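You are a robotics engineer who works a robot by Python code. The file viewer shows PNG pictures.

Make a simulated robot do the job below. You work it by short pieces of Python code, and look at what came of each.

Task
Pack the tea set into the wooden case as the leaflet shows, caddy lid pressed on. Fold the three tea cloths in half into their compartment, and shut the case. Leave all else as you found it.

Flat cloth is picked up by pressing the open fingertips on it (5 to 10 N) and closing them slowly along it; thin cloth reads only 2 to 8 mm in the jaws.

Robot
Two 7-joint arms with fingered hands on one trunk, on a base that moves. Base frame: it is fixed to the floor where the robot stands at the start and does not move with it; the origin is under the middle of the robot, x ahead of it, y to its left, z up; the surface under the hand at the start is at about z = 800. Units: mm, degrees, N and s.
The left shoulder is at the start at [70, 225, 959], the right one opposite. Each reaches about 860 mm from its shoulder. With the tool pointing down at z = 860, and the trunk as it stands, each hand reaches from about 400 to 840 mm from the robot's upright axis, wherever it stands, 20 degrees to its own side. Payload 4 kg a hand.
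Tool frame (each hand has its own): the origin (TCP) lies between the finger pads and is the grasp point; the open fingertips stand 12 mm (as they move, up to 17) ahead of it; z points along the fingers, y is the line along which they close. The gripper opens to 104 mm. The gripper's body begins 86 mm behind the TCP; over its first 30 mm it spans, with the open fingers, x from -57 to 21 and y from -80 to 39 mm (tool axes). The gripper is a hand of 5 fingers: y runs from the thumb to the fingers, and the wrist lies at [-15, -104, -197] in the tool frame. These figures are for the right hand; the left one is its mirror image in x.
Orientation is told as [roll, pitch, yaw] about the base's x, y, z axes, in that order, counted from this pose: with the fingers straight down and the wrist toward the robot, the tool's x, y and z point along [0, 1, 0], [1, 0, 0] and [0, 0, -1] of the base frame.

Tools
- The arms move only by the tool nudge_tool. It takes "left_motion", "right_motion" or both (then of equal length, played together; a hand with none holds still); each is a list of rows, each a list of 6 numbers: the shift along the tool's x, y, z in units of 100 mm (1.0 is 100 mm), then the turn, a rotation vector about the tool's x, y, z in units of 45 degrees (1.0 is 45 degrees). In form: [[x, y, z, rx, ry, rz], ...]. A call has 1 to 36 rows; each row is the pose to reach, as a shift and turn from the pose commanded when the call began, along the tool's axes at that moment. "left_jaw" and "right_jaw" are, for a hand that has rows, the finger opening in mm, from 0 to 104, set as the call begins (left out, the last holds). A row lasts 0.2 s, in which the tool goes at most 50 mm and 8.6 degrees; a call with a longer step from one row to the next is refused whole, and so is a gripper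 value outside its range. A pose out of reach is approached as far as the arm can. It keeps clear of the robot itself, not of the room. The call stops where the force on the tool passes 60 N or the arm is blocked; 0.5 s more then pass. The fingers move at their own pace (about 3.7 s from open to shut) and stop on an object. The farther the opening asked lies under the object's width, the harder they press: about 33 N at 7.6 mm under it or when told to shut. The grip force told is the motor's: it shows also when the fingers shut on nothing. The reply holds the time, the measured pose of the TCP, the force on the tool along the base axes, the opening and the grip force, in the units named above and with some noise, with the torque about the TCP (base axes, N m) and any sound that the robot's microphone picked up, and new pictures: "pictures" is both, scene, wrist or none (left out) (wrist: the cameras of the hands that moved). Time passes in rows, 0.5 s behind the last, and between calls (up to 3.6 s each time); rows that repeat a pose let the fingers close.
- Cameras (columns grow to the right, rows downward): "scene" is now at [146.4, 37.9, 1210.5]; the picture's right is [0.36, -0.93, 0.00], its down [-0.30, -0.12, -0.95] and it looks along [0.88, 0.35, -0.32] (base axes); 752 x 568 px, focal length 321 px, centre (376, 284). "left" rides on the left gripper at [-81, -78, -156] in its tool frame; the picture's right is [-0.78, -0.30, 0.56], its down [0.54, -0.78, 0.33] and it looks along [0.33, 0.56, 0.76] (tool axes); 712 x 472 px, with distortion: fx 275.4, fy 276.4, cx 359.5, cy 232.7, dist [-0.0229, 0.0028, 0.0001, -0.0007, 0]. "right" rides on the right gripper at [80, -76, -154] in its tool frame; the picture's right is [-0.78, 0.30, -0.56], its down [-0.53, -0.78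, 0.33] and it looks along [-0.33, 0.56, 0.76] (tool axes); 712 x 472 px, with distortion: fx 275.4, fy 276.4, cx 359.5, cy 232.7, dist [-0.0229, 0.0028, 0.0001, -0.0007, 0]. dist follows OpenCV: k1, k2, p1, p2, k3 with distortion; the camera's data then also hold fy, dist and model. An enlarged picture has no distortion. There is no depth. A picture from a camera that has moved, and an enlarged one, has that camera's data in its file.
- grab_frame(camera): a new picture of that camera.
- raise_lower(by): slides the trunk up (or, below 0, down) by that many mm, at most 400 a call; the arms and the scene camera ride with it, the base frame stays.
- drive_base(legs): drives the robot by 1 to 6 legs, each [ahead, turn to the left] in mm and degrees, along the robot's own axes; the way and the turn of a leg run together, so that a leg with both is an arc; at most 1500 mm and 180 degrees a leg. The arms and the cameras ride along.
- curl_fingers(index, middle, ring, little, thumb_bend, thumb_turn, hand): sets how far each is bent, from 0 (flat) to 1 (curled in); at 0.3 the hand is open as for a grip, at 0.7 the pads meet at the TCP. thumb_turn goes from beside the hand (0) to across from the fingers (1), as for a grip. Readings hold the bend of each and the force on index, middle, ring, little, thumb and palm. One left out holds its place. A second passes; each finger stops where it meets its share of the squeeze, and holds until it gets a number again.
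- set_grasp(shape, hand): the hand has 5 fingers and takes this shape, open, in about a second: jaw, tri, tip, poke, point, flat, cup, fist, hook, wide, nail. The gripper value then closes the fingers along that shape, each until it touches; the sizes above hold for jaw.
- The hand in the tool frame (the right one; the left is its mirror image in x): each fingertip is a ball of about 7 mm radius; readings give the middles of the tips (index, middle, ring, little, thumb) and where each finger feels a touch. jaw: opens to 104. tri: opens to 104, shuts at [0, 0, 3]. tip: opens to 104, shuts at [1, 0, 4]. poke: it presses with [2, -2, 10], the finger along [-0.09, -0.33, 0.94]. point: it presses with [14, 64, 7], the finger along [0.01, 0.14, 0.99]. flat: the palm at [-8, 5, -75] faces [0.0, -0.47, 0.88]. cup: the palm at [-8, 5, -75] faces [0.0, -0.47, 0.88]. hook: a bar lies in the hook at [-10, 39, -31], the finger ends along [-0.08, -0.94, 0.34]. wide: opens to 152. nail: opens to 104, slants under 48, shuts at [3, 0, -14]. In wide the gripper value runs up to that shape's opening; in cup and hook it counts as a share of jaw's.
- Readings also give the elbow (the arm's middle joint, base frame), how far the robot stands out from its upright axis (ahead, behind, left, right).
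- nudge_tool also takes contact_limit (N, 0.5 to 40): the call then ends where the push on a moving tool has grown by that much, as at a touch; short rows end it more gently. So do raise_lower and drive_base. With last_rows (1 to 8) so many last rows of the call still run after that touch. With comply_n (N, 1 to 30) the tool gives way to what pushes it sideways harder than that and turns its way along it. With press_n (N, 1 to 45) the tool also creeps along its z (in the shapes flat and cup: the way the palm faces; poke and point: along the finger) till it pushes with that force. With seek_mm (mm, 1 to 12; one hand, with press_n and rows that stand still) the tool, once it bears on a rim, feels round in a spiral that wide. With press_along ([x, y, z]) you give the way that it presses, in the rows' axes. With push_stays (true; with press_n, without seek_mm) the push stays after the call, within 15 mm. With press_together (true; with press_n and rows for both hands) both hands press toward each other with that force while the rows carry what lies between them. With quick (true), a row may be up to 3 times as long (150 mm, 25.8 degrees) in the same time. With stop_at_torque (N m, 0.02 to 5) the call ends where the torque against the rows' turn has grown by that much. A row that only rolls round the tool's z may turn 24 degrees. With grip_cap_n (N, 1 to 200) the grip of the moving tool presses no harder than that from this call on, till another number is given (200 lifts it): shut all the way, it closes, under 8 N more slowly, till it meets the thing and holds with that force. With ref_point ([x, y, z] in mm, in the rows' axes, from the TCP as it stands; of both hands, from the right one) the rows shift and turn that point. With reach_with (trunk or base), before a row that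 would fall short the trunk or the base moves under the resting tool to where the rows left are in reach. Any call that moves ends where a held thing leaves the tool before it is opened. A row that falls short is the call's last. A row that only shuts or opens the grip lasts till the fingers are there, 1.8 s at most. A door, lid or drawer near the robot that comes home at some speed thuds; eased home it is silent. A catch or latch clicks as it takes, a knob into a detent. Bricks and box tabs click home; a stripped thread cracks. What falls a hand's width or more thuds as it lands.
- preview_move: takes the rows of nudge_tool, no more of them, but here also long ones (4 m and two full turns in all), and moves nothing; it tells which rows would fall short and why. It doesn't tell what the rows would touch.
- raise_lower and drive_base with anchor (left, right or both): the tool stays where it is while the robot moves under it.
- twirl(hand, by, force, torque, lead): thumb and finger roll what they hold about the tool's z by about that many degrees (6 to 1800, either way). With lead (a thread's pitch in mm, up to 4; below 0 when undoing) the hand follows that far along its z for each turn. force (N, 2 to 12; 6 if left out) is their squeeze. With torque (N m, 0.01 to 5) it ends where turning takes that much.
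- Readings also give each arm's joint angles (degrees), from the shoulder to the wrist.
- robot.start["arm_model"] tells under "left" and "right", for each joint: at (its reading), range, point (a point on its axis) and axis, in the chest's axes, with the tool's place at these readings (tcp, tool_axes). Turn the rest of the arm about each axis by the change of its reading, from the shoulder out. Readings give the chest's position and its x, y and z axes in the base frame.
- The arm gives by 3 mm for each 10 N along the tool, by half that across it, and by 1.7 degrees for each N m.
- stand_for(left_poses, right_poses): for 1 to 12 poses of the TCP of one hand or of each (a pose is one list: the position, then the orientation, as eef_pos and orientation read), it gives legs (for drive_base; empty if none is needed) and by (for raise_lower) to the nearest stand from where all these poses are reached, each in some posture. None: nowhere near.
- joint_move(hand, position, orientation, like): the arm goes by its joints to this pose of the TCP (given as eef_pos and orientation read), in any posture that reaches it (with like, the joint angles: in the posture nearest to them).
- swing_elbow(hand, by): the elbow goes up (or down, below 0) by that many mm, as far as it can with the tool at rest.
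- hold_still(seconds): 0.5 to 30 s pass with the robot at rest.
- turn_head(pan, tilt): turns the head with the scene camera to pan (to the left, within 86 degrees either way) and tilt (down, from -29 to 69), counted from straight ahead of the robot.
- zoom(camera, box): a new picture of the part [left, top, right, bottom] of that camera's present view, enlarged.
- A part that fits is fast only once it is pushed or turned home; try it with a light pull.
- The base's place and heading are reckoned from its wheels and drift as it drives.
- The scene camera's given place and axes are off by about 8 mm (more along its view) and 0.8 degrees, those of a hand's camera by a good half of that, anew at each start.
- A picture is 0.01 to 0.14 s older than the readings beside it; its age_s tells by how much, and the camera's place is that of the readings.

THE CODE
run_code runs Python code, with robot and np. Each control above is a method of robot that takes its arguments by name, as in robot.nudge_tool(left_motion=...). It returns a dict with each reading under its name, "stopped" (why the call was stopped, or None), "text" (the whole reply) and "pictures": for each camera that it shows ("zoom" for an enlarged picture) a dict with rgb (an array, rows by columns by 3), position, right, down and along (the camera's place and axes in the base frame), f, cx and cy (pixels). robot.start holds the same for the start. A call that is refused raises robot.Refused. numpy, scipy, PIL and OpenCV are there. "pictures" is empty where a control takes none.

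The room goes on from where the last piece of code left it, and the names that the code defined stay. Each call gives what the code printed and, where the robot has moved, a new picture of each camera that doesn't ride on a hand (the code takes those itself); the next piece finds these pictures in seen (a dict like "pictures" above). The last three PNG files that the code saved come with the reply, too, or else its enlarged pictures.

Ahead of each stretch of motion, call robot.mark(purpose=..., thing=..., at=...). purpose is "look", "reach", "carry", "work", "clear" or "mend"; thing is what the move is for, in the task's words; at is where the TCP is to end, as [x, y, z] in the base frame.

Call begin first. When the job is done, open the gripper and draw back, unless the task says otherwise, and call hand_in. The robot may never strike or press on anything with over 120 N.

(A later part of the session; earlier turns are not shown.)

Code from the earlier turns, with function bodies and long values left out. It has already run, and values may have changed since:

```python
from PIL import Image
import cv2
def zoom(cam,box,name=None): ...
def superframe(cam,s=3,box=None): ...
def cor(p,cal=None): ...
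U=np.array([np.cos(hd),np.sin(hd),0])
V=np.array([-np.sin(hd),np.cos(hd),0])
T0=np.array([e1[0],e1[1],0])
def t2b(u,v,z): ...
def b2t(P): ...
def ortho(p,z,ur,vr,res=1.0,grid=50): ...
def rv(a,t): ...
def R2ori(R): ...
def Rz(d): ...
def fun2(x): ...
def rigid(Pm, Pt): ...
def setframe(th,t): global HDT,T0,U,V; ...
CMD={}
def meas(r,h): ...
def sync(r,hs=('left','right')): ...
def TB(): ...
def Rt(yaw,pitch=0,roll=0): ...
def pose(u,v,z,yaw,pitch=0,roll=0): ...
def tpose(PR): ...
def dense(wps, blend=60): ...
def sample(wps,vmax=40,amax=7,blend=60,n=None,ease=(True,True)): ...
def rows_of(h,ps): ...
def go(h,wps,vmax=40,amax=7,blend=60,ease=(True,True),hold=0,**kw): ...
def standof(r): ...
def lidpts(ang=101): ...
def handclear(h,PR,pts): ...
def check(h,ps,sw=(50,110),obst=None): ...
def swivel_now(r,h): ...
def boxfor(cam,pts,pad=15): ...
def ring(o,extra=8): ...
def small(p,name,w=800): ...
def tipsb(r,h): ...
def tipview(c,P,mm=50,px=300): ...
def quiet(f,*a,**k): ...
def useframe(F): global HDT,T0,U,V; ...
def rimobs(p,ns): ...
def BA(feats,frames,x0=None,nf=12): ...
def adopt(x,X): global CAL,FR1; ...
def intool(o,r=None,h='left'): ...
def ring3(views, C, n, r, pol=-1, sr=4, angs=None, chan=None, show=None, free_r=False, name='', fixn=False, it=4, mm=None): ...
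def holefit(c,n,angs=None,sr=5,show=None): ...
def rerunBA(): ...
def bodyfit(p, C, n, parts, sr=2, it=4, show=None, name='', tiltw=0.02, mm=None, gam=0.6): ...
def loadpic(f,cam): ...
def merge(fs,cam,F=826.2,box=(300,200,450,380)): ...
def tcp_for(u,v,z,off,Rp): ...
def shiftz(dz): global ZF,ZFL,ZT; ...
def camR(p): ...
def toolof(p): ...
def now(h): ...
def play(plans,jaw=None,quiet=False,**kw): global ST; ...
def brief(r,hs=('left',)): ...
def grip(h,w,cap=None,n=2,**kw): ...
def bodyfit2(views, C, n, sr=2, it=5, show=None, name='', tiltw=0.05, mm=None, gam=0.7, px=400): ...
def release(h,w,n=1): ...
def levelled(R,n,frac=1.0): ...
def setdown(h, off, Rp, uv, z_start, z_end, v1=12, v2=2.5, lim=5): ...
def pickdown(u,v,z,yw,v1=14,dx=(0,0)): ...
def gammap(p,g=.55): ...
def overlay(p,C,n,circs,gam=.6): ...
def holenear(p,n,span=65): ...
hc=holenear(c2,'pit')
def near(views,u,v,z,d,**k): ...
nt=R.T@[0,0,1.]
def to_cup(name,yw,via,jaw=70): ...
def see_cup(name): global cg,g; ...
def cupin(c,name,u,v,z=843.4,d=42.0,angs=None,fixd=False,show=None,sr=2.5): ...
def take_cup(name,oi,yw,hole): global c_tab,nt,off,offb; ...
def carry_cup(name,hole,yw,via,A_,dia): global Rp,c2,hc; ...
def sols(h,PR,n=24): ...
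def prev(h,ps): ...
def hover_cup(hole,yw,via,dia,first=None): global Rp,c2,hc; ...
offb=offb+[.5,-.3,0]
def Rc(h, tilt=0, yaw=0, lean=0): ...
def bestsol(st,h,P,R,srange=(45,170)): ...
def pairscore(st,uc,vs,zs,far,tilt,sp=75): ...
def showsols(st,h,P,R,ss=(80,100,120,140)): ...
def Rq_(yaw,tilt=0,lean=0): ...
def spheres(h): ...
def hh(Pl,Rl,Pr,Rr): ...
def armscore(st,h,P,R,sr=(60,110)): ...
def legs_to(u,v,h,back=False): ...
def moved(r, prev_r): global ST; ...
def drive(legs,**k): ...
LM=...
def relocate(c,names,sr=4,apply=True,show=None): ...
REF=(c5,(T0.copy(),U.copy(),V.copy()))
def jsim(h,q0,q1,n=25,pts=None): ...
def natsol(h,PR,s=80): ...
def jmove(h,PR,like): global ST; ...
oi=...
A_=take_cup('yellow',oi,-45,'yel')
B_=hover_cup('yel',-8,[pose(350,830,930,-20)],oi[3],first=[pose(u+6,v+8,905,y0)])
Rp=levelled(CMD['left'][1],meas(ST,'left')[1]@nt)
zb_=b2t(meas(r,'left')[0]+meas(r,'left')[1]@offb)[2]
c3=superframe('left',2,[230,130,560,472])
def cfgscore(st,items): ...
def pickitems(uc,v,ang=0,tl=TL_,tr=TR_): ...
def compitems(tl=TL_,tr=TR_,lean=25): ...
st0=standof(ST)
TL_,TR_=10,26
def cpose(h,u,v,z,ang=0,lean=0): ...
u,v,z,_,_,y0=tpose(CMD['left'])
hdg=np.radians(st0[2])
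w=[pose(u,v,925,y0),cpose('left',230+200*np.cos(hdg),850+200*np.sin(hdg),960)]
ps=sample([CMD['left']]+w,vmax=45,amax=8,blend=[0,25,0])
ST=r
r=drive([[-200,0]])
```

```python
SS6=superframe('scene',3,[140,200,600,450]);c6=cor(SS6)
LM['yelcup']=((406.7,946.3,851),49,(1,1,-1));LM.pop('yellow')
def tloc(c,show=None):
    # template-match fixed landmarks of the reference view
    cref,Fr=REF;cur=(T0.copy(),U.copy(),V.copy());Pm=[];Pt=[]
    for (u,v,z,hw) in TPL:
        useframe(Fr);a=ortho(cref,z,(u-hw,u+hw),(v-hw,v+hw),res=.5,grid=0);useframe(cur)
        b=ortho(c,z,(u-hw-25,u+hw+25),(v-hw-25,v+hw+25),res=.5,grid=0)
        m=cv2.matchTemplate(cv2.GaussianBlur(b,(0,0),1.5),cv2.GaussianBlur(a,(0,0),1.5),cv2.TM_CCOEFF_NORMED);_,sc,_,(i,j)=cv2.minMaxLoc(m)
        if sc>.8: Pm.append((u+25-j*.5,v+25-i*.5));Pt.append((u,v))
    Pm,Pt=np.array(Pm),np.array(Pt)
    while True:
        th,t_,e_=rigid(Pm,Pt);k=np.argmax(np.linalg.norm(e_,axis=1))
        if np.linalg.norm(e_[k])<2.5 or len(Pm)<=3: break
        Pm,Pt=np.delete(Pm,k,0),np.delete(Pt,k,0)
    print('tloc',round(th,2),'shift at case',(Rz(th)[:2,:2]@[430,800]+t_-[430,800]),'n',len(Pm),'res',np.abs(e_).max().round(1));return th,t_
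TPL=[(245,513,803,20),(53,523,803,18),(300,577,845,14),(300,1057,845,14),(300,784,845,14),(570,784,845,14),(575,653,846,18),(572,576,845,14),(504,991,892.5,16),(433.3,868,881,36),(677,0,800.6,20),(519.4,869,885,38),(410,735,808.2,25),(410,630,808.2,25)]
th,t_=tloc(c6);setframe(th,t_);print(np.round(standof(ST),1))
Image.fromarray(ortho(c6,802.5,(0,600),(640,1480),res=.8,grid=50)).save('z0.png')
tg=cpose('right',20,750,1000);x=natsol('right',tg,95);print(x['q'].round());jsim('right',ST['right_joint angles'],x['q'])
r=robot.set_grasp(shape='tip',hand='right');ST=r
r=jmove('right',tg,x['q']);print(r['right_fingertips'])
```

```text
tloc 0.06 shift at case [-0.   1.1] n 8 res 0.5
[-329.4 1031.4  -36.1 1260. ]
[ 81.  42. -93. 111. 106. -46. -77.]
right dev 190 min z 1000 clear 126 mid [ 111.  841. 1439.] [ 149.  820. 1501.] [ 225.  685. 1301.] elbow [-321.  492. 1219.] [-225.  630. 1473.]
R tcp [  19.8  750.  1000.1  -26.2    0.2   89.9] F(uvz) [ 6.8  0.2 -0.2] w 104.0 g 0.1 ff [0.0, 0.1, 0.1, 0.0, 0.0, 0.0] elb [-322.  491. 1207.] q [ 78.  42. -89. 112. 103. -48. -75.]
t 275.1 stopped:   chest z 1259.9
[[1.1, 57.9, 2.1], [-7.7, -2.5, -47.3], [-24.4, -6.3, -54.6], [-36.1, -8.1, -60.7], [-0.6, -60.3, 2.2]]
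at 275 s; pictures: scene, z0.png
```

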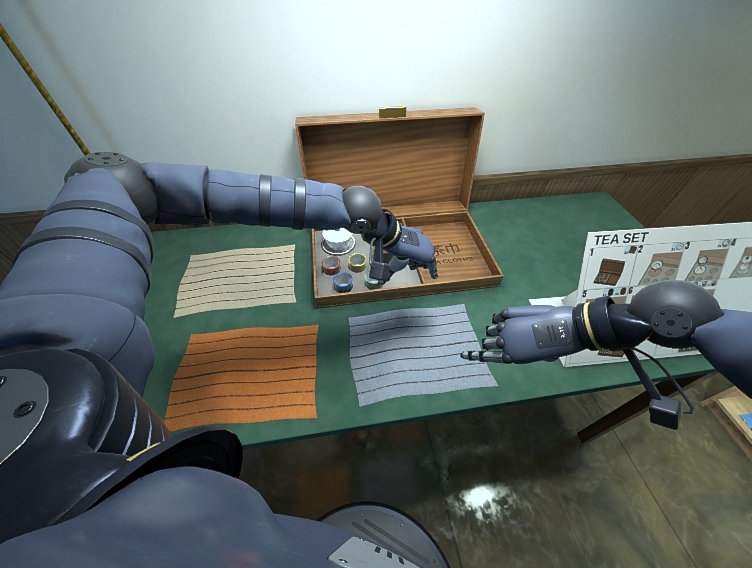

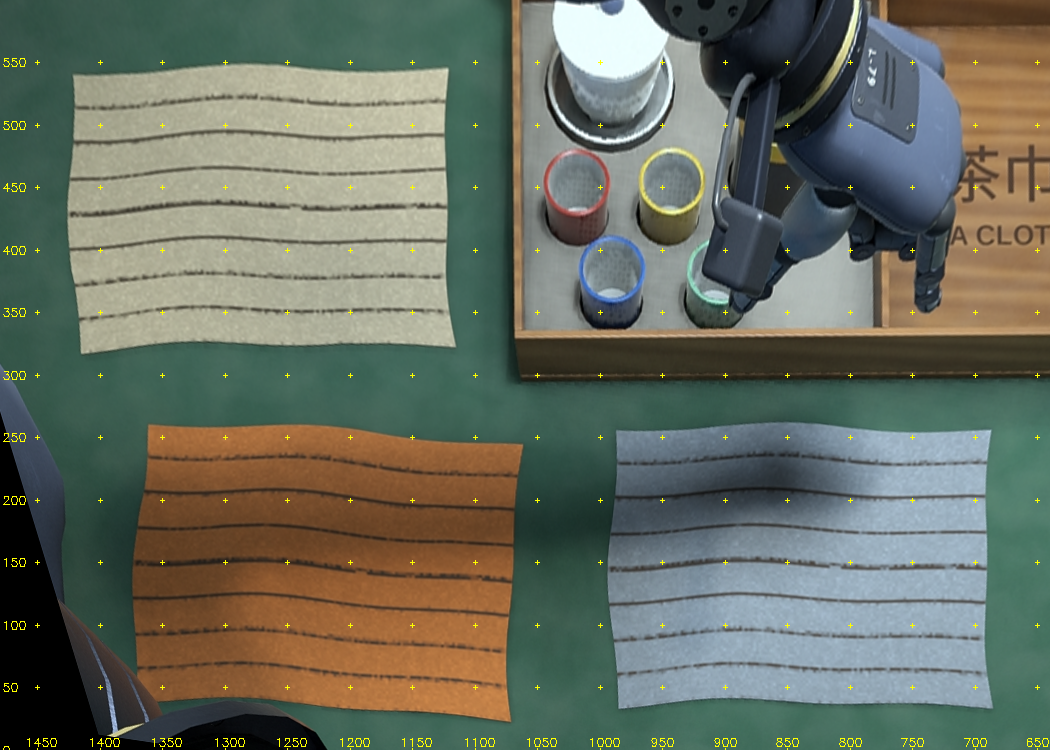

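```python
def plan2(wl,wr,vmax=40,amax=7,blend=60,ease=(True,True),hold=0):
    W={'left':[CMD['left']]+list(wl),'right':[CMD['right']]+list(wr)};B=blend if isinstance(blend,dict) else {'left':blend,'right':blend}
    n=max(len(sample(W[h],vmax,amax,B[h],ease=ease)) for h in W)
    out={h:sample(W[h],vmax,amax,B[h],n=n,ease=ease) for h in W}
    return {h:ps+[ps[-1]]*hold for h,ps in out.items()}
def prev2(pl,chk=True):
    t=robot.preview_move(left_motion=rows_of('left',pl['left']),right_motion=rows_of('right',pl['right']))['text'].split('\n');t=[l for l in t if 'fingertips at the last' not in l];print(t)
    if chk:
        M=TB().T;print('rows',len(pl['left']),'hand gap',round(min(hh(b2t(a[0]),M@a[1],b2t(b[0]),M@b[1]) for a,b in zip(pl['left'],pl['right']))))
    return t[0].startswith('every row')
def anchor_cmd():
    for h in ('left','right'): CMD[h]=(meas(ST,h)[0],CMD[h][1])
CL=dict(blue=dict(left=(229,839),right=(74,840),ang=0),orange=dict(left=(225,1214.5),right=(70,1222.5),ang=-2.7),beige=dict(left=(515,1272),right=(360,1270.3),ang=.6))
def cp(name,h,z,dv=0): return cpose(h,CL[name][h][0],CL[name][h][1]+dv,z,CL[name]['ang'])
anchor_cmd()
pl=plan2([cp('blue','left',880),cp('blue','left',826)],[cp('blue','right',890,-10),cp('blue','right',826)],vmax=35,blend=30);assert prev2(pl)
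r=play(pl,jaw=60,grip_cap_n=20);print(r['left_fingertips'],r['right_fingertips'])
for h in ('left','right'): print(h,[b2t(p).round(1) for p in tipsb(r,h)[[0,4]]])
```

```text
['every row is in reach']
rows 9 hand gap 47
L tcp [229.1 838.8 826.2   9.9  -0.1 -89.9] F(uvz) [-4.2 -3.5  1.2] w 58.7 g 0.2 ff [0.0, 0.0, 0.0, 0.1, 0.0, 0.0] elb [ 176. 1217. 1168.] q [  69.   46. -103.   91.   59.  -26.    4.]
R tcp [ 74.6 840.3 825.6 -26.    0.   90. ] F(uvz) [ 5.3  1.1 -0.4] w 59.4 g 0.0 ff [0.0, 0.0, 0.0, 0.1, 0.0, 0.0] elb [-237.  564. 1111.] q [ 62.  21. -99.  90.  89. -33. -76.]
t 277.4 stopped:   chest z 1259.0
[[0.0, 35.6, 4.6], [9.2, -4.5, -47.0], [24.6, -6.6, -54.4], [36.1, -8.4, -62.1], [-0.3, -38.4, 2.3]] [[0.9, 36.5, 3.8], [-7.7, -2.5, -47.3], [-24.4, -6.6, -56.1], [-37.6, -7.0, -62.6], [-0.2, -37.9, 2.6]]
left [array([229.9, 803.2, 821.7]), array([229.1, 877.2, 823.8])]
right [array([ 75.5, 876.8, 821.8]), array([ 75.9, 802.4, 823.4])]
at 277 s; pictures: scene
```

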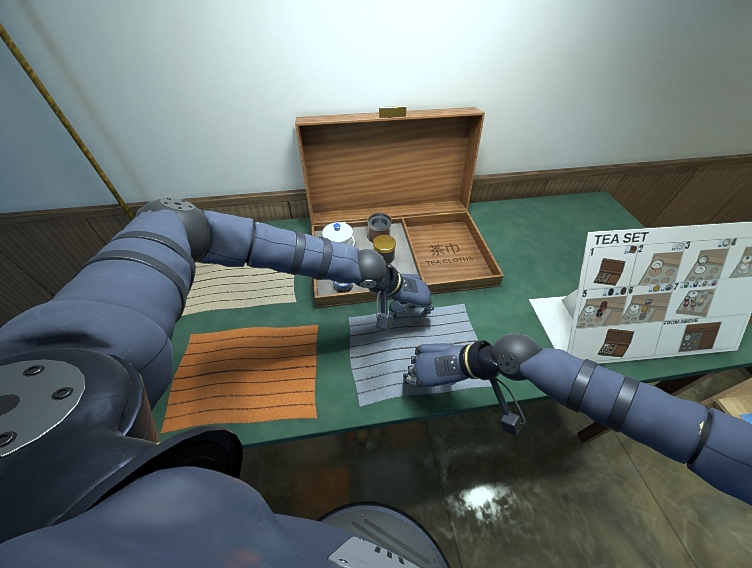

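```python
def cp(name,h,z,dv=0):
    P,R=cpose(h,CL[name][h][0],CL[name][h][1]+dv,z,CL[name]['ang']);return P,R@rv(np.array([1.,0,0]),np.radians(-1.1))
robot.mark(purpose="work", thing="blue tea cloth", at=list(t2b(229,839,810)))
pl=plan2([cp('blue','left',810.5)],[cp('blue','right',810.5)],vmax=4,ease=(False,True),hold=1)
r=play(pl);print(r['left_touch'],r['right_touch'])
for h in ('left','right'): print(h,[b2t(p).round(1) for p in tipsb(r,h)[[0,4]]])
```

```text
L tcp [228.5 838.5 812.7   9.7  -1.  -89.9] F(uvz) [-3.1 -2.1  3.1] w 58.7 g 0.0 ff [0.0, 0.1, 0.0, 0.0, 4.2, 0.0] elb [ 174. 1215. 1160.] q [  67.   45. -103.   89.   59.  -24.    4.]
R tcp [ 74.4 839.9 812.  -26.2  -0.7  90.4] F(uvz) [4.8 0.8 0.7] w 59.1 g 0.0 ff [0.0, 0.0, 0.0, 0.0, 2.1, 0.1] elb [-240.  568. 1100.] q [ 60.  20. -98.  87.  92. -33. -81.]
t 279.2 stopped:   chest z 1259.2
[None, None, None, None, [-3.0, -42.6, 11.0]] [None, None, None, None, [3.3, -42.8, 11.2]]
left [array([229.3, 802.8, 808.8]), array([228.5, 876.8, 809.7])]
right [array([ 75. , 876.4, 808.6]), array([ 76. , 802. , 809.3])]
at 279 s; pictures: scene
```

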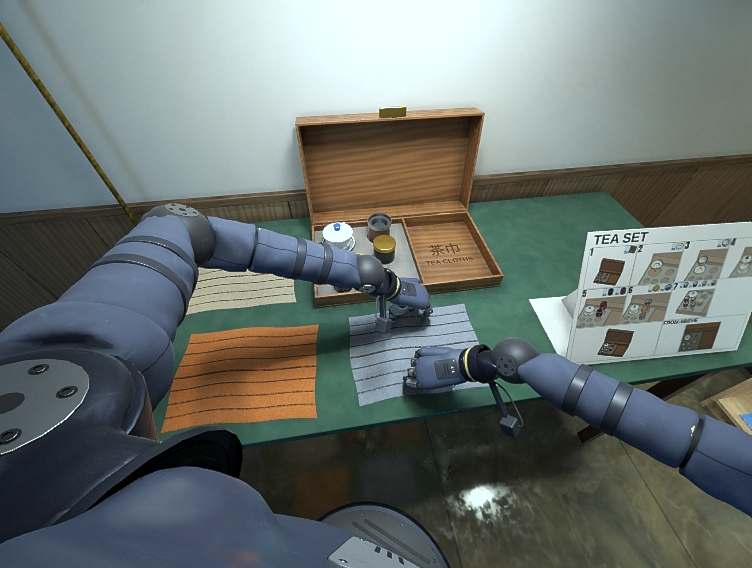

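```python
ROCK=0.7
def cp(name,h,z,dv=0):
    P,R=cpose(h,CL[name][h][0],CL[name][h][1]+dv,z,CL[name]['ang']);return P,R@rv(np.array([1.,0,0]),np.radians(ROCK))
pl={h:[cp('blue',h,809.8),cp('blue',h,808.8),cp('blue',h,808.8)] for h in ('left','right')}
r=play(pl);print(r['left_touch'],r['right_touch'])
```

```text
L tcp [228.  838.2 812.2  10.1   0.2 -89.9] F(uvz) [-2.8 -2.   1.8] w 59.7 g 0.1 ff [2.6, 0.0, 0.0, 0.0, 0.1, 0.1] elb [ 174. 1210. 1160.] q [  68.   44. -103.   89.   58.  -25.    4.]
R tcp [ 73.6 840.3 811.6 -26.1   0.3  89.5] F(uvz) [ 1.  -0.5  4.3] w 60.4 g 0.0 ff [4.4, 0.0, 0.1, 0.0, 2.5, 0.0] elb [-237.  568. 1103.] q [ 61.  20. -99.  88.  89. -32. -77.]
t 280.2 stopped:   chest z 1259.2
[[-3.3, 40.1, 11.9], None, None, None, None] [[2.4, 40.3, 11.9], None, None, None, [4.1, -43.0, 12.3]]
at 280 s; pictures: scene
```

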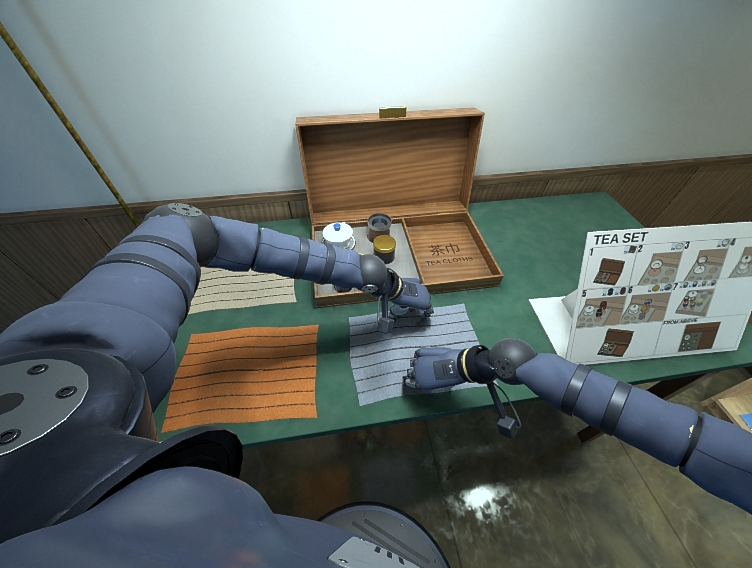

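```python
for h in ('left','right'): CMD[h]=cp('blue',h,808.8)
def cp(name,h,z,dv=0):
    P,R=cpose(h,CL[name][h][0],CL[name][h][1]+dv,z,CL[name]['ang']);return P,R@rv(np.array([1.,0,0]),np.radians(ROCK[h]))
ROCK=dict(left=0.0,right=0.4)
def rawplay(pl,**kw):
    r=play(pl,**kw)
    if not r['stopped']:
        for h in pl: CMD[h]=pl[h][-1]
    return r
r=rawplay({'left':[cp('blue','left',807.5),cp('blue','left',806.5),cp('blue','left',806.5)],'right':[cp('blue','right',808.3)]*3});print(r['left_touch'],r['right_touch'])
```

```text
L tcp [228.2 837.9 812.   10.   -0.2 -89.8] F(uvz) [-2.  -2.7  5.2] w 59.7 g 0.1 ff [2.0, 0.0, 0.1, 0.1, 5.0, 0.0] elb [ 174. 1211. 1159.] q [  67.   44. -103.   89.   58.  -24.    4.]
R tcp [ 73.6 839.9 811.4 -26.1   0.4  89.5] F(uvz) [ 2.  -0.6  3.8] w 60.4 g 0.0 ff [3.7, 0.0, 0.1, 0.0, 2.3, 0.1] elb [-237.  568. 1103.] q [ 61.  20. -99.  88.  88. -32. -77.]
t 281.0 stopped:   chest z 1259.2
[[-3.6, 39.7, 11.9], None, None, None, [-3.3, -43.3, 11.3]] [[3.3, 40.1, 11.8], None, None, None, [3.4, -43.0, 11.7]]
at 281 s; pictures: scene
```

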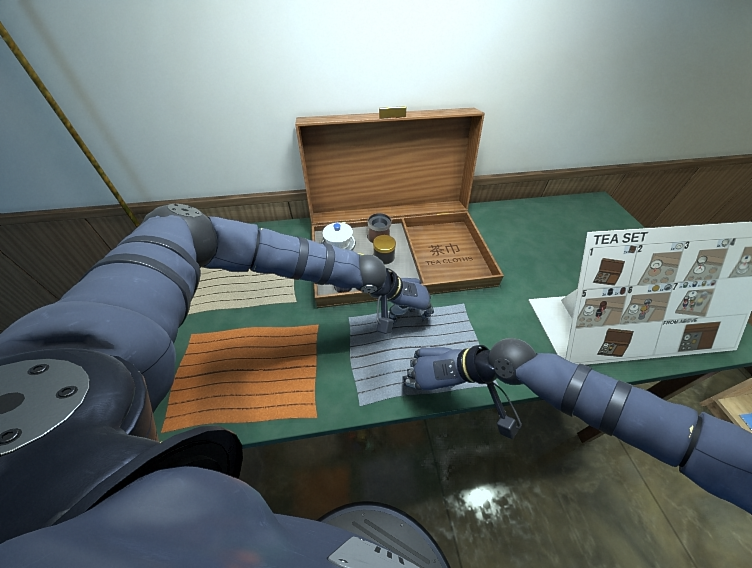

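```python
r=rawplay({h:[CMD[h]]*2 for h in ('left','right')},jaw=0,grip_cap_n=20);print(r['left_touch'],r['right_touch']);print(r['left_fingertips'],r['right_fingertips'])
def handpics(name,g=.7,w=600):
    a=[dict(zoom(h,b),cam=h) for h,b in (('left',[250,150,560,400]),('right',[152,150,462,400]))]
    Image.fromarray(np.hstack([cv2.resize(gammap(p,g)['rgb'],(w,int(w*475/712))) for p in a])).save(name);return a
handpics('z0.png');zoom('scene',[320,270,520,421],'z1.png')
```

```text
L tcp [227.8 837.5 811.7   9.9  -0.4 -89.9] F(uvz) [-4.4 -1.2  8.9] w 5.9 g 19.8 ff [0.1, 0.0, 0.0, 0.1, 2.2, 0.0] elb [ 174. 1211. 1159.] q [  67.   44. -103.   88.   59.  -24.    4.]
R tcp [ 74.1 840.8 811.5 -26.2   0.3  89.5] F(uvz) [4.8 1.5 3.5] w 21.1 g 20.1 ff [4.7, 0.0, 0.0, 0.0, 0.1, 0.0] elb [-237.  568. 1102.] q [ 61.  20. -99.  88.  89. -32. -77.]
t 286.7 stopped:   chest z 1259.2
[None, None, None, None, [-2.3, -14.3, 11.1]] [[2.6, 32.0, 12.2], None, None, None, None]
[[-2.4, 3.5, 1.8], [9.4, -4.2, -59.1], [25.1, -3.9, -66.6], [37.4, -5.9, -71.2], [1.1, -9.6, 2.0]] [[-0.4, 29.7, 4.2], [-7.7, -2.5, -47.3], [-24.4, -6.6, -56.1], [-36.3, -8.3, -62.4], [0.7, 2.0, 2.8]]
at 287 s; pictures: scene, z0.png, z1.png
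```

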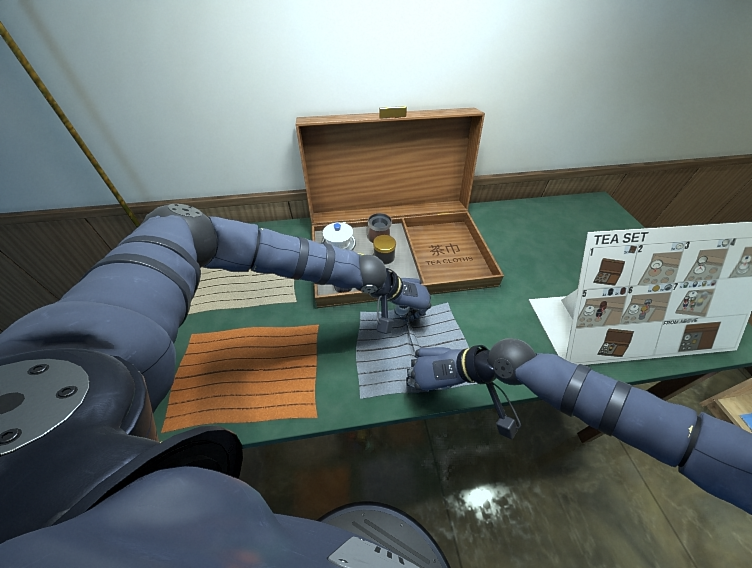

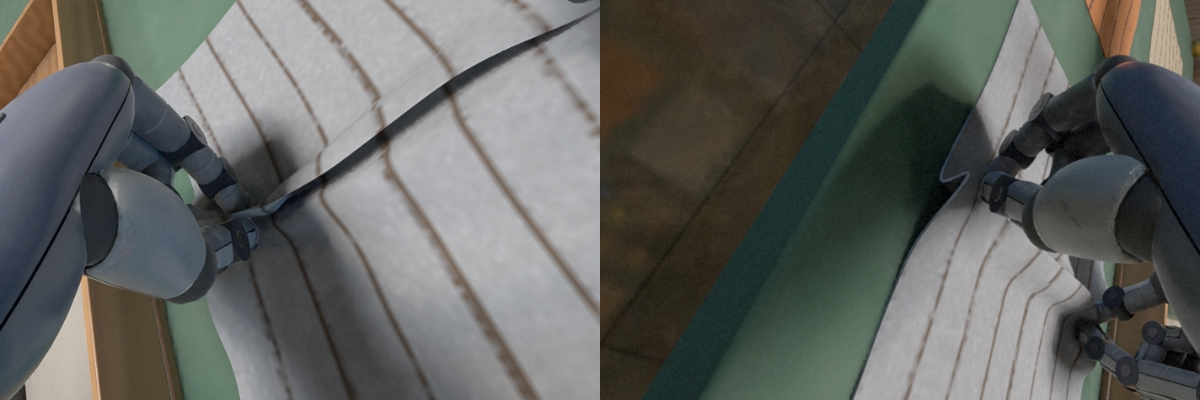

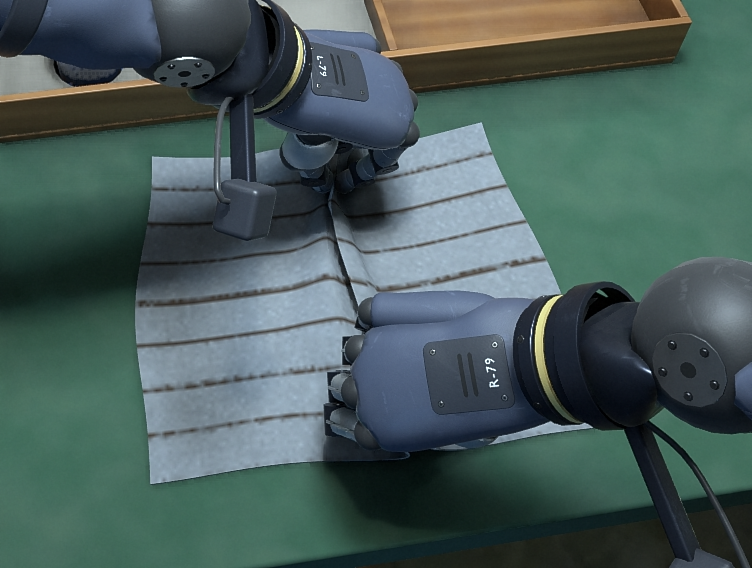

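```python
a=zoom('right',[290,215,400,300]);b=zoom('left',[330,230,440,315])
Image.fromarray(np.hstack([gammap(p,.6)['rgb'] for p in (b,a)])).save('z0.png')
```

```text
at 287 s; pictures: z0.png
```

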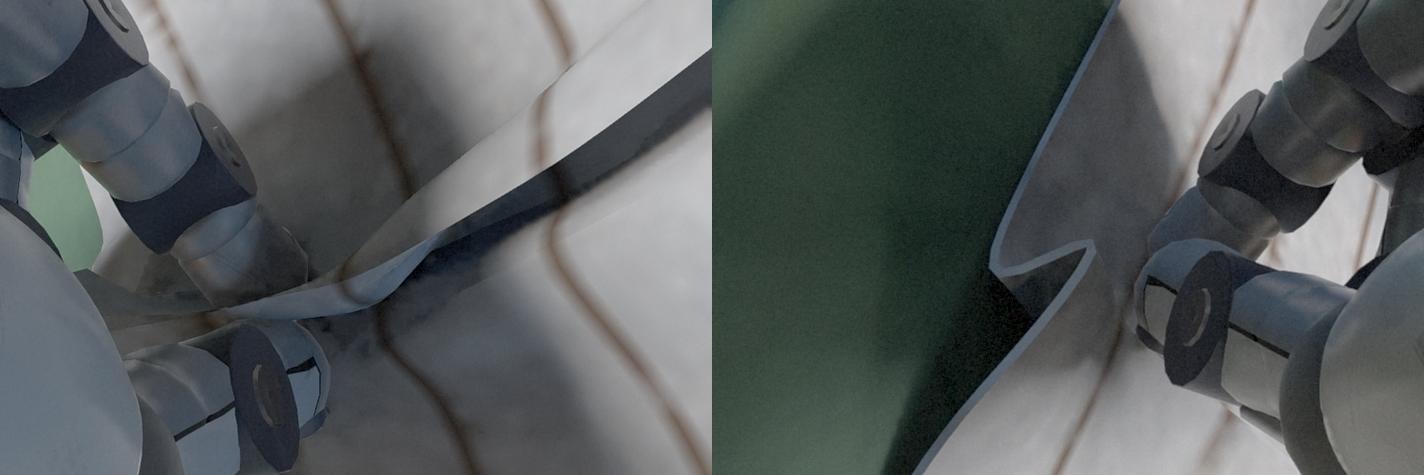

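```python
r=rawplay({'right':[cp('blue','right',809.5),cp('blue','right',810.5),cp('blue','right',810.8),cp('blue','right',810.8),cp('blue','right',810.8)]},jaw=0);print(r['right_touch'],r['right_fingertips'])
a=zoom('right',[290,215,400,300]);Image.fromarray(gammap(a,.6)['rgb']).save('z0.png')
```

```text
R tcp [ 74.  840.4 811.9 -26.2   0.4  89.6] F(uvz) [5.  0.4 2.3] w 7.9 g 19.5 ff [0.1, 0.1, 0.0, 0.1, 0.0, 0.0] elb [-237.  568. 1103.] q [ 61.  20. -99.  88.  88. -32. -77.]
t 288.5 stopped:   chest z 1259.2
Traceback (most recent call last):
  File "code120", line 2, in <module>
    r=rawplay({'right':[cp('blue','right',809.5),cp('blue','right',810.5),cp('blue','right',810.8),cp('blue','right',810.8),cp('blue','right',810.8)]},jaw=0);print(r['right_touch'],r['right_fingertips'])
                                                                                                                                                                    ~^^^^^^^^^^^^^^^
KeyError: 'right_touch'
at 288 s; pictures: scene
```

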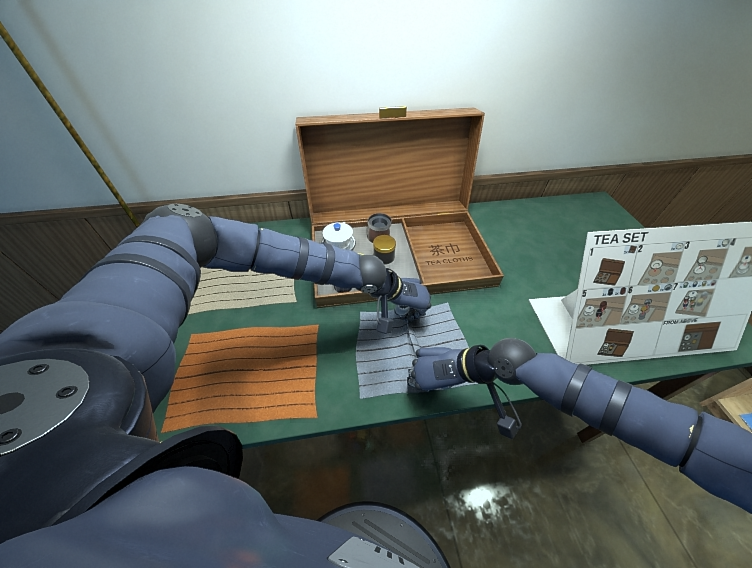

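```python
print(ST['right_fingertips'])
robot.mark(purpose="carry", thing="blue tea cloth", at=list(t2b(513,715,822)))
pl=plan2([cp('blue','left',860)],[cp('blue','right',860)],vmax=12,ease=(True,False))
r=play(pl);print(r['left_fingertips'],r['right_fingertips'])
handpics('z0.png');zoom('scene',[320,270,520,421],'z1.png')
```

```text
[[0.5, 18.7, 2.4], [-8.5, -0.6, -55.2], [-24.9, -4.6, -65.4], [-36.5, -5.4, -69.5], [2.0, 10.5, -1.3]]
L tcp [228.3 838.4 831.3   9.8  -0.1 -89.9] F(uvz) [-3.4 -4.4 -1. ] w 4.0 g 9.0 ff [0.0, 0.0, 0.0, 0.0, 0.0, 0.0] elb [ 177. 1218. 1169.] q [  69.   46. -102.   92.   60.  -27.    4.]
R tcp [ 74.6 839.9 833.5 -26.    0.5  89.6] F(uvz) [ 4.5  1.4 -1.1] w 1.7 g 0.0 ff [0.1, 0.0, 0.1, 0.1, 0.1, 0.0] elb [-236.  562. 1114.] q [ 63.  21. -99.  92.  87. -34. -73.]
t 289.5 stopped: stopped in row 4 (right hand): the held thing left the tool; the commanded pose is now the  chest z 1259.1
[[-3.7, 3.9, 3.3], [9.4, -4.2, -59.1], [25.1, -3.9, -66.6], [37.4, -5.9, -71.2], [1.4, -10.5, 2.6]] [[-0.3, 17.7, 3.6], [-9.0, -4.3, -48.2], [-24.7, -6.6, -56.3], [-35.9, -9.0, -62.3], [0.8, 0.8, 3.1]]
at 291 s; pictures: scene, z0.png, z1.png
```

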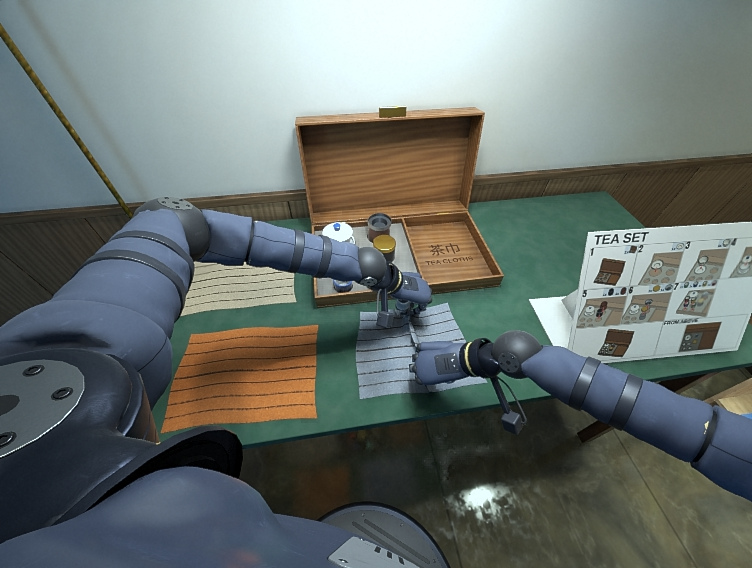

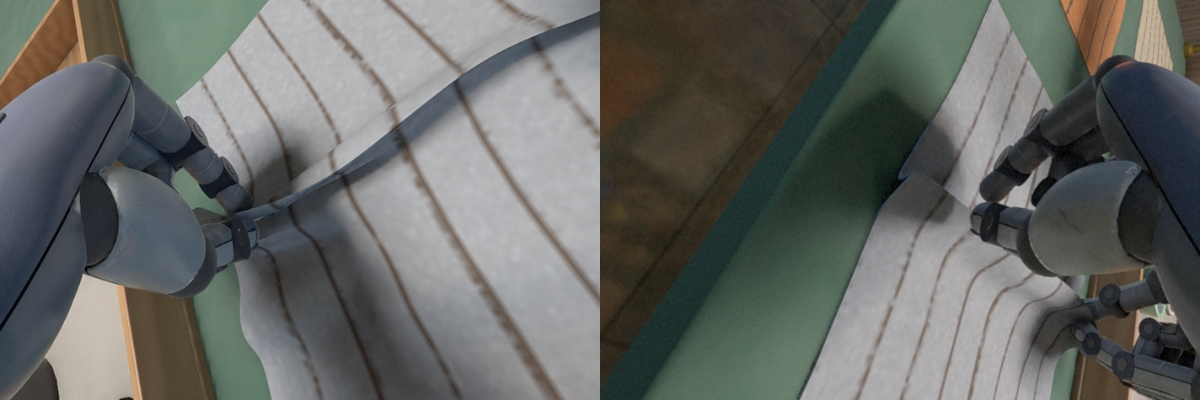

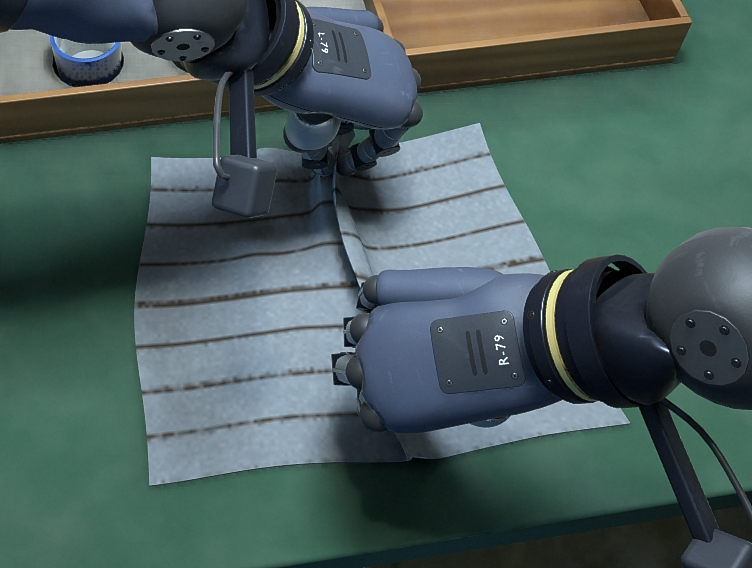

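```python
SS7=superframe('scene',3,[320,270,520,421]);gr=superframe('right',2,[150,60,500,440])
Image.fromarray(np.hstack([ortho(cor(SS7),802.5,(0,300),(670,1010),res=.6,grid=50),gammap(dict(rgb=ortho(cor(gr),802.5,(0,300),(670,1010),res=.6,grid=50)),.7)['rgb']])).save('z0.png')
```

```text
at 292 s; pictures: z0.png
```

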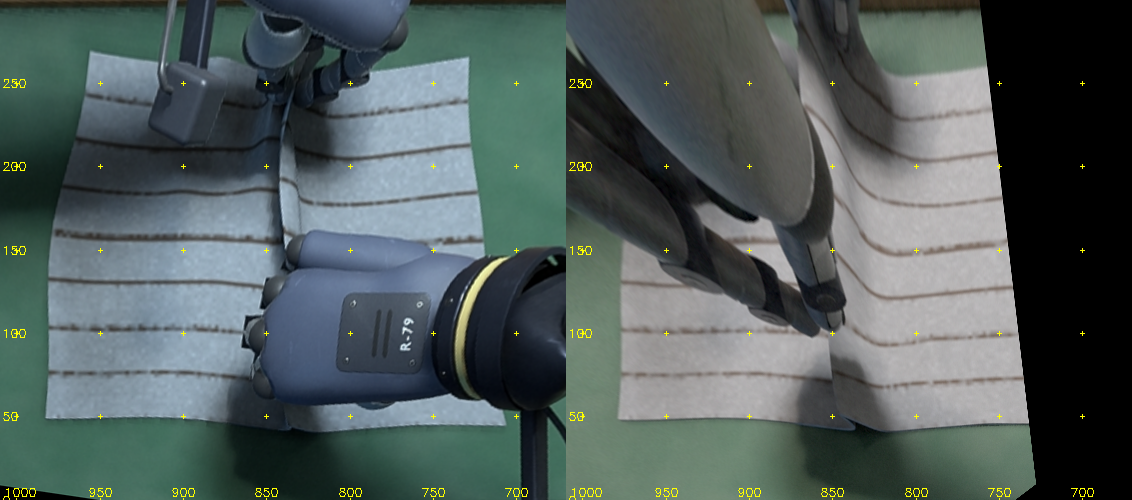

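```python
robot.mark(purpose="mend", thing="blue tea cloth", at=list(t2b(78,844,811)))
sync(ST);ROCK['right']=-0.3;CL['blue']['right']=(78,844.5)
ps=[cp('blue','right',z) for z in (833,832,831,830,828,824,819,814,811,809,808,808)]
r=rawplay({'right':ps},jaw=52);print(r.get('right_touch'),r['right_fingertips'])
```

```text
R tcp [ 78.1 844.9 811.3 -26.3  -0.1  90. ] F(uvz) [4.1 1.8 7.3] w 52.1 g 0.0 ff [0.9, 0.1, 0.0, 0.1, 5.7, 0.0] elb [-235.  573. 1098.] q [ 60.  19. -98.  87.  89. -33. -79.]
t 294.5 stopped:   chest z 1259.2
[[3.0, 35.1, 12.2], None, None, None, [3.3, -38.4, 10.8]] [[-0.4, 32.7, 3.3], [-8.3, -4.1, -46.7], [-24.7, -6.6, -56.3], [-37.3, -7.7, -61.8], [-0.9, -34.7, 3.4]]
at 295 s; pictures: scene
```

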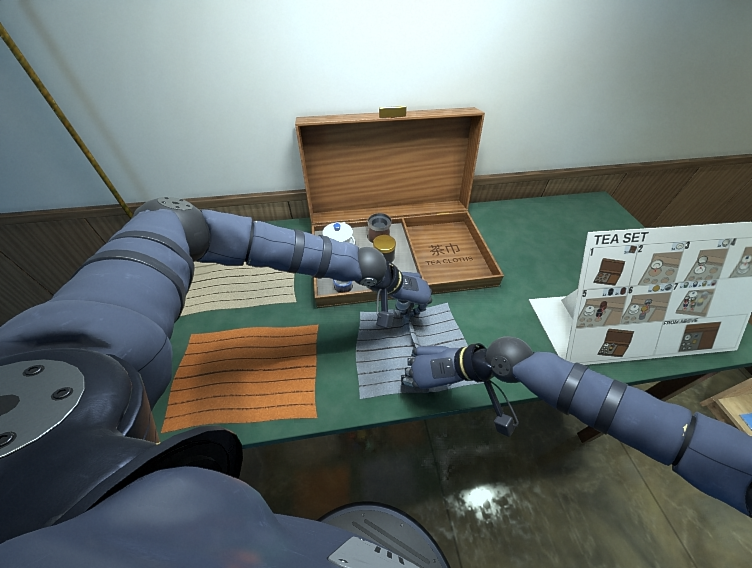

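```python
r=rawplay({'right':[CMD['right']]*2},jaw=0,grip_cap_n=20);print(r.get('right_touch'),r['right_fingertips'],r['left_gripper_width'],r['left_grasp_force'])
a=zoom('right',[280,205,410,310]);Image.fromarray(gammap(a,.6)['rgb']).save('z0.png')
```

```text
R tcp [ 77.4 846.1 811.2 -26.2  -0.3  90.2] F(uvz) [2.7 0.8 4.8] w 0.0 g 20.3 ff [5.3, 0.1, 0.0, 0.0, 0.0, 0.1] elb [-236.  572. 1098.] q [ 60.  19. -98.  87.  90. -33. -79.]
t 298.6 stopped:   chest z 1259.1
[[4.5, 2.2, 10.4], None, None, None, None] [[2.8, -1.2, 2.2], [-8.7, -3.3, -55.1], [-25.2, -6.7, -61.9], [-36.4, -7.2, -67.2], [-6.4, -8.1, 2.8]] 2.6 9.1
at 299 s; pictures: scene, z0.png
```

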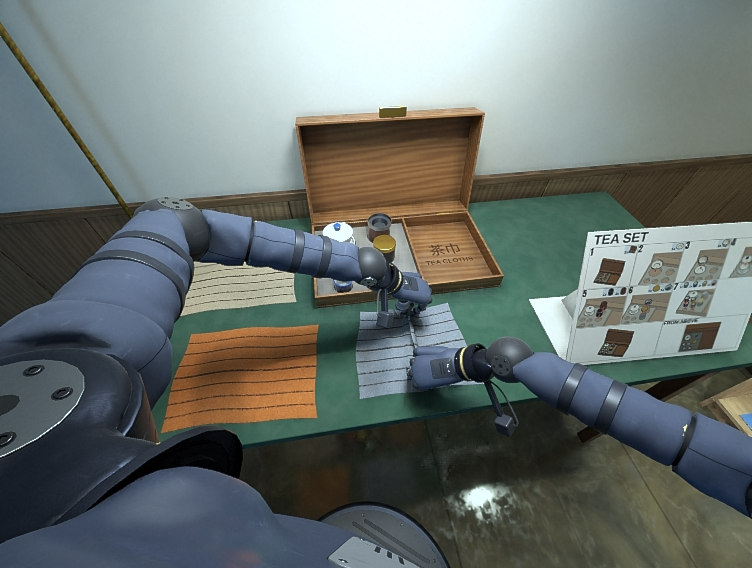

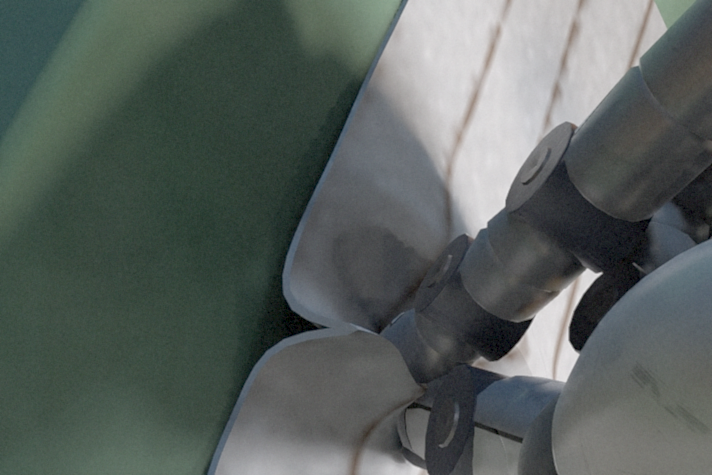

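```python
robot.mark(purpose="carry", thing="blue tea cloth", at=list(t2b(513,715,822)))
CL['blue']['right']=(78,844.5)
pl={'right':[cp('blue','right',z) for z in (811,816,823,832,842,852,862,870)],'left':[cp('blue','left',z) for z in (832,833,835,839,845,853,862,870)]}
r=play(pl);print(r['left_fingertips'],r['right_fingertips'])
handpics('z0.png');zoom('scene',[320,270,520,421],'z1.png')
```

```text
R tcp [ 77.3 844.4 869.9 -26.1  -0.2  90.1] F(uvz) [ 4.8  0.4 -0.5] w 0.0 g 8.9 ff [0.0, 0.0, 0.0, 0.0, 0.0, 0.0] elb [-234.  554. 1130.] q [ 66.  22. -97.  95.  88. -36. -71.]
L tcp [229.5 839.2 870.4   9.8  -0.1 -89.9] F(uvz) [-3.1 -1.1 -2.6] w 2.6 g 8.9 ff [0.0, 0.0, 0.0, 0.0, 0.0, 0.0] elb [ 179. 1228. 1188.] q [  73.   48. -101.   96.   63.  -31.    3.]
t 300.7 stopped:   chest z 1259.5
[[-2.5, 4.9, 2.8], [9.4, -4.2, -59.1], [25.1, -3.9, -66.6], [37.4, -5.9, -71.2], [1.7, -9.3, 3.1]] [[2.7, -0.2, 3.0], [-8.7, -2.2, -59.5], [-25.9, -5.4, -65.6], [-36.7, -4.8, -70.4], [-6.4, -8.1, 2.8]]
at 301 s; pictures: scene, z0.png, z1.png
```

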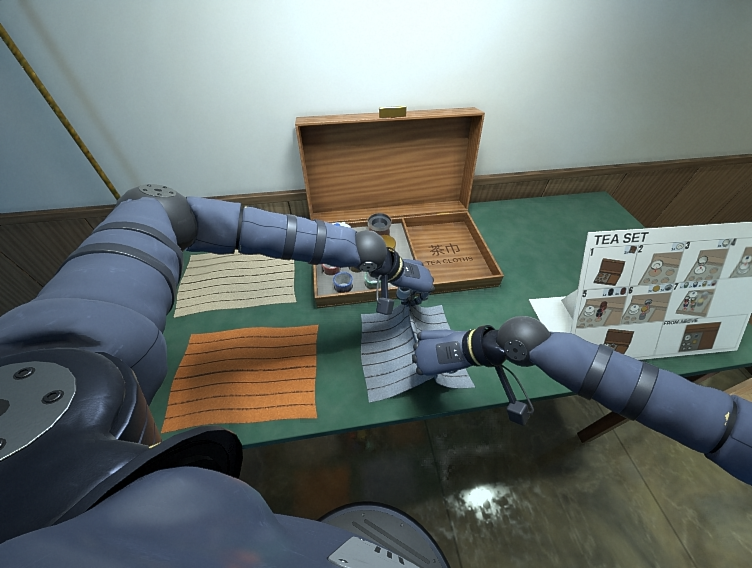

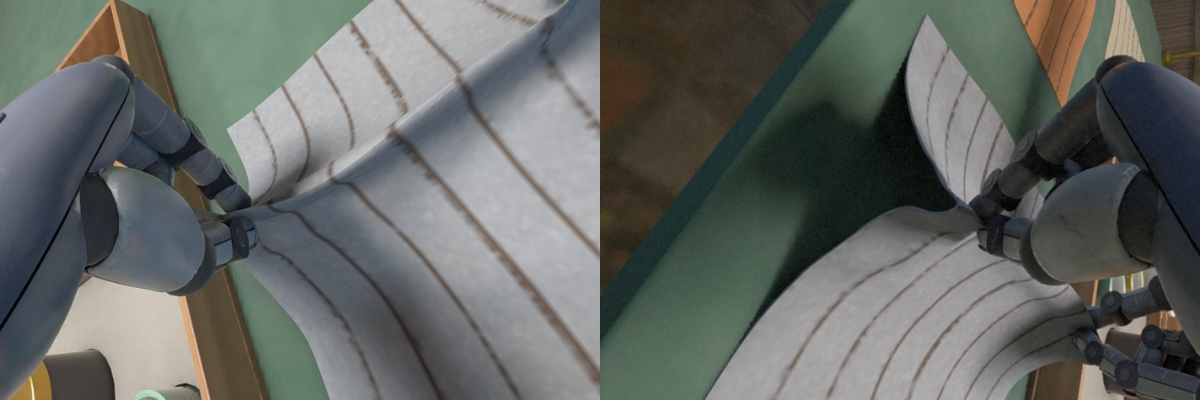

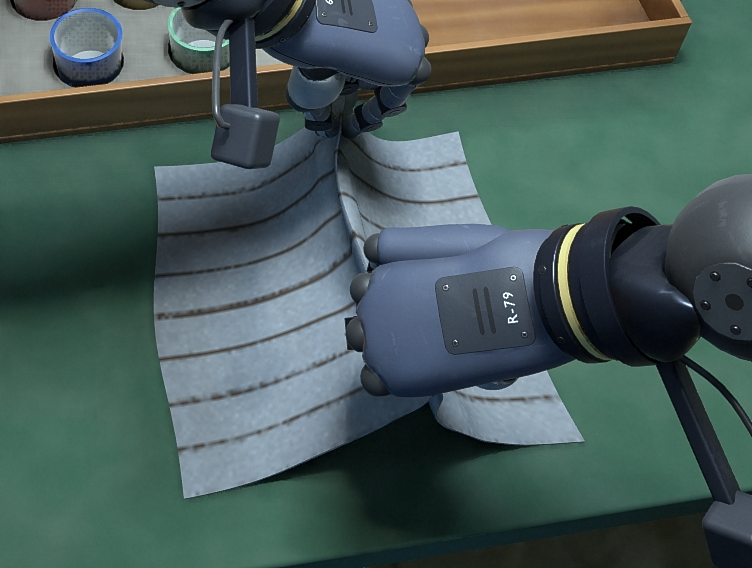

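```python
anchor_cmd()
pl=plan2([cpose('left',229,839,1005)],[cpose('right',76,841,1005)],vmax=22,ease=(True,True));assert prev2(pl)
r=play(pl);print(r['left_fingertips'],r['right_fingertips'])
handpics('z0.png');zoom('scene',[320,230,520,381],'z1.png')
```

```text
['every row is in reach']
rows 9 hand gap 45
L tcp [ 228.7  839.3 1004.8    9.8   -0.1  -89.9] F(uvz) [-2.1 -3.2 -3.5] w 2.6 g 9.3 ff [0.0, 0.0, 0.0, 0.1, 0.0, 0.1] elb [ 182. 1251. 1246.] q [ 87.  54. -96. 106.  76. -45.   0.]
R tcp [  76.7  841.9 1005.5  -26.1   -0.3   90.1] F(uvz) [ 4.8 -0.9 -1.4] w 0.0 g 9.3 ff [0.0, 0.0, 0.1, 0.0, 0.0, 0.0] elb [-231.  532. 1201.] q [ 79.  25. -90. 106.  94. -46. -60.]
t 302.8 stopped:   chest z 1258.3
[[-2.5, 4.9, 2.8], [9.4, -4.2, -59.1], [25.1, -3.9, -66.6], [37.4, -5.9, -71.2], [1.7, -9.3, 3.1]] [[2.7, -0.2, 3.0], [-8.7, -2.2, -59.5], [-25.9, -5.4, -65.6], [-36.7, -4.8, -70.4], [-6.4, -8.1, 2.8]]
at 304 s; pictures: scene, z0.png, z1.png
```

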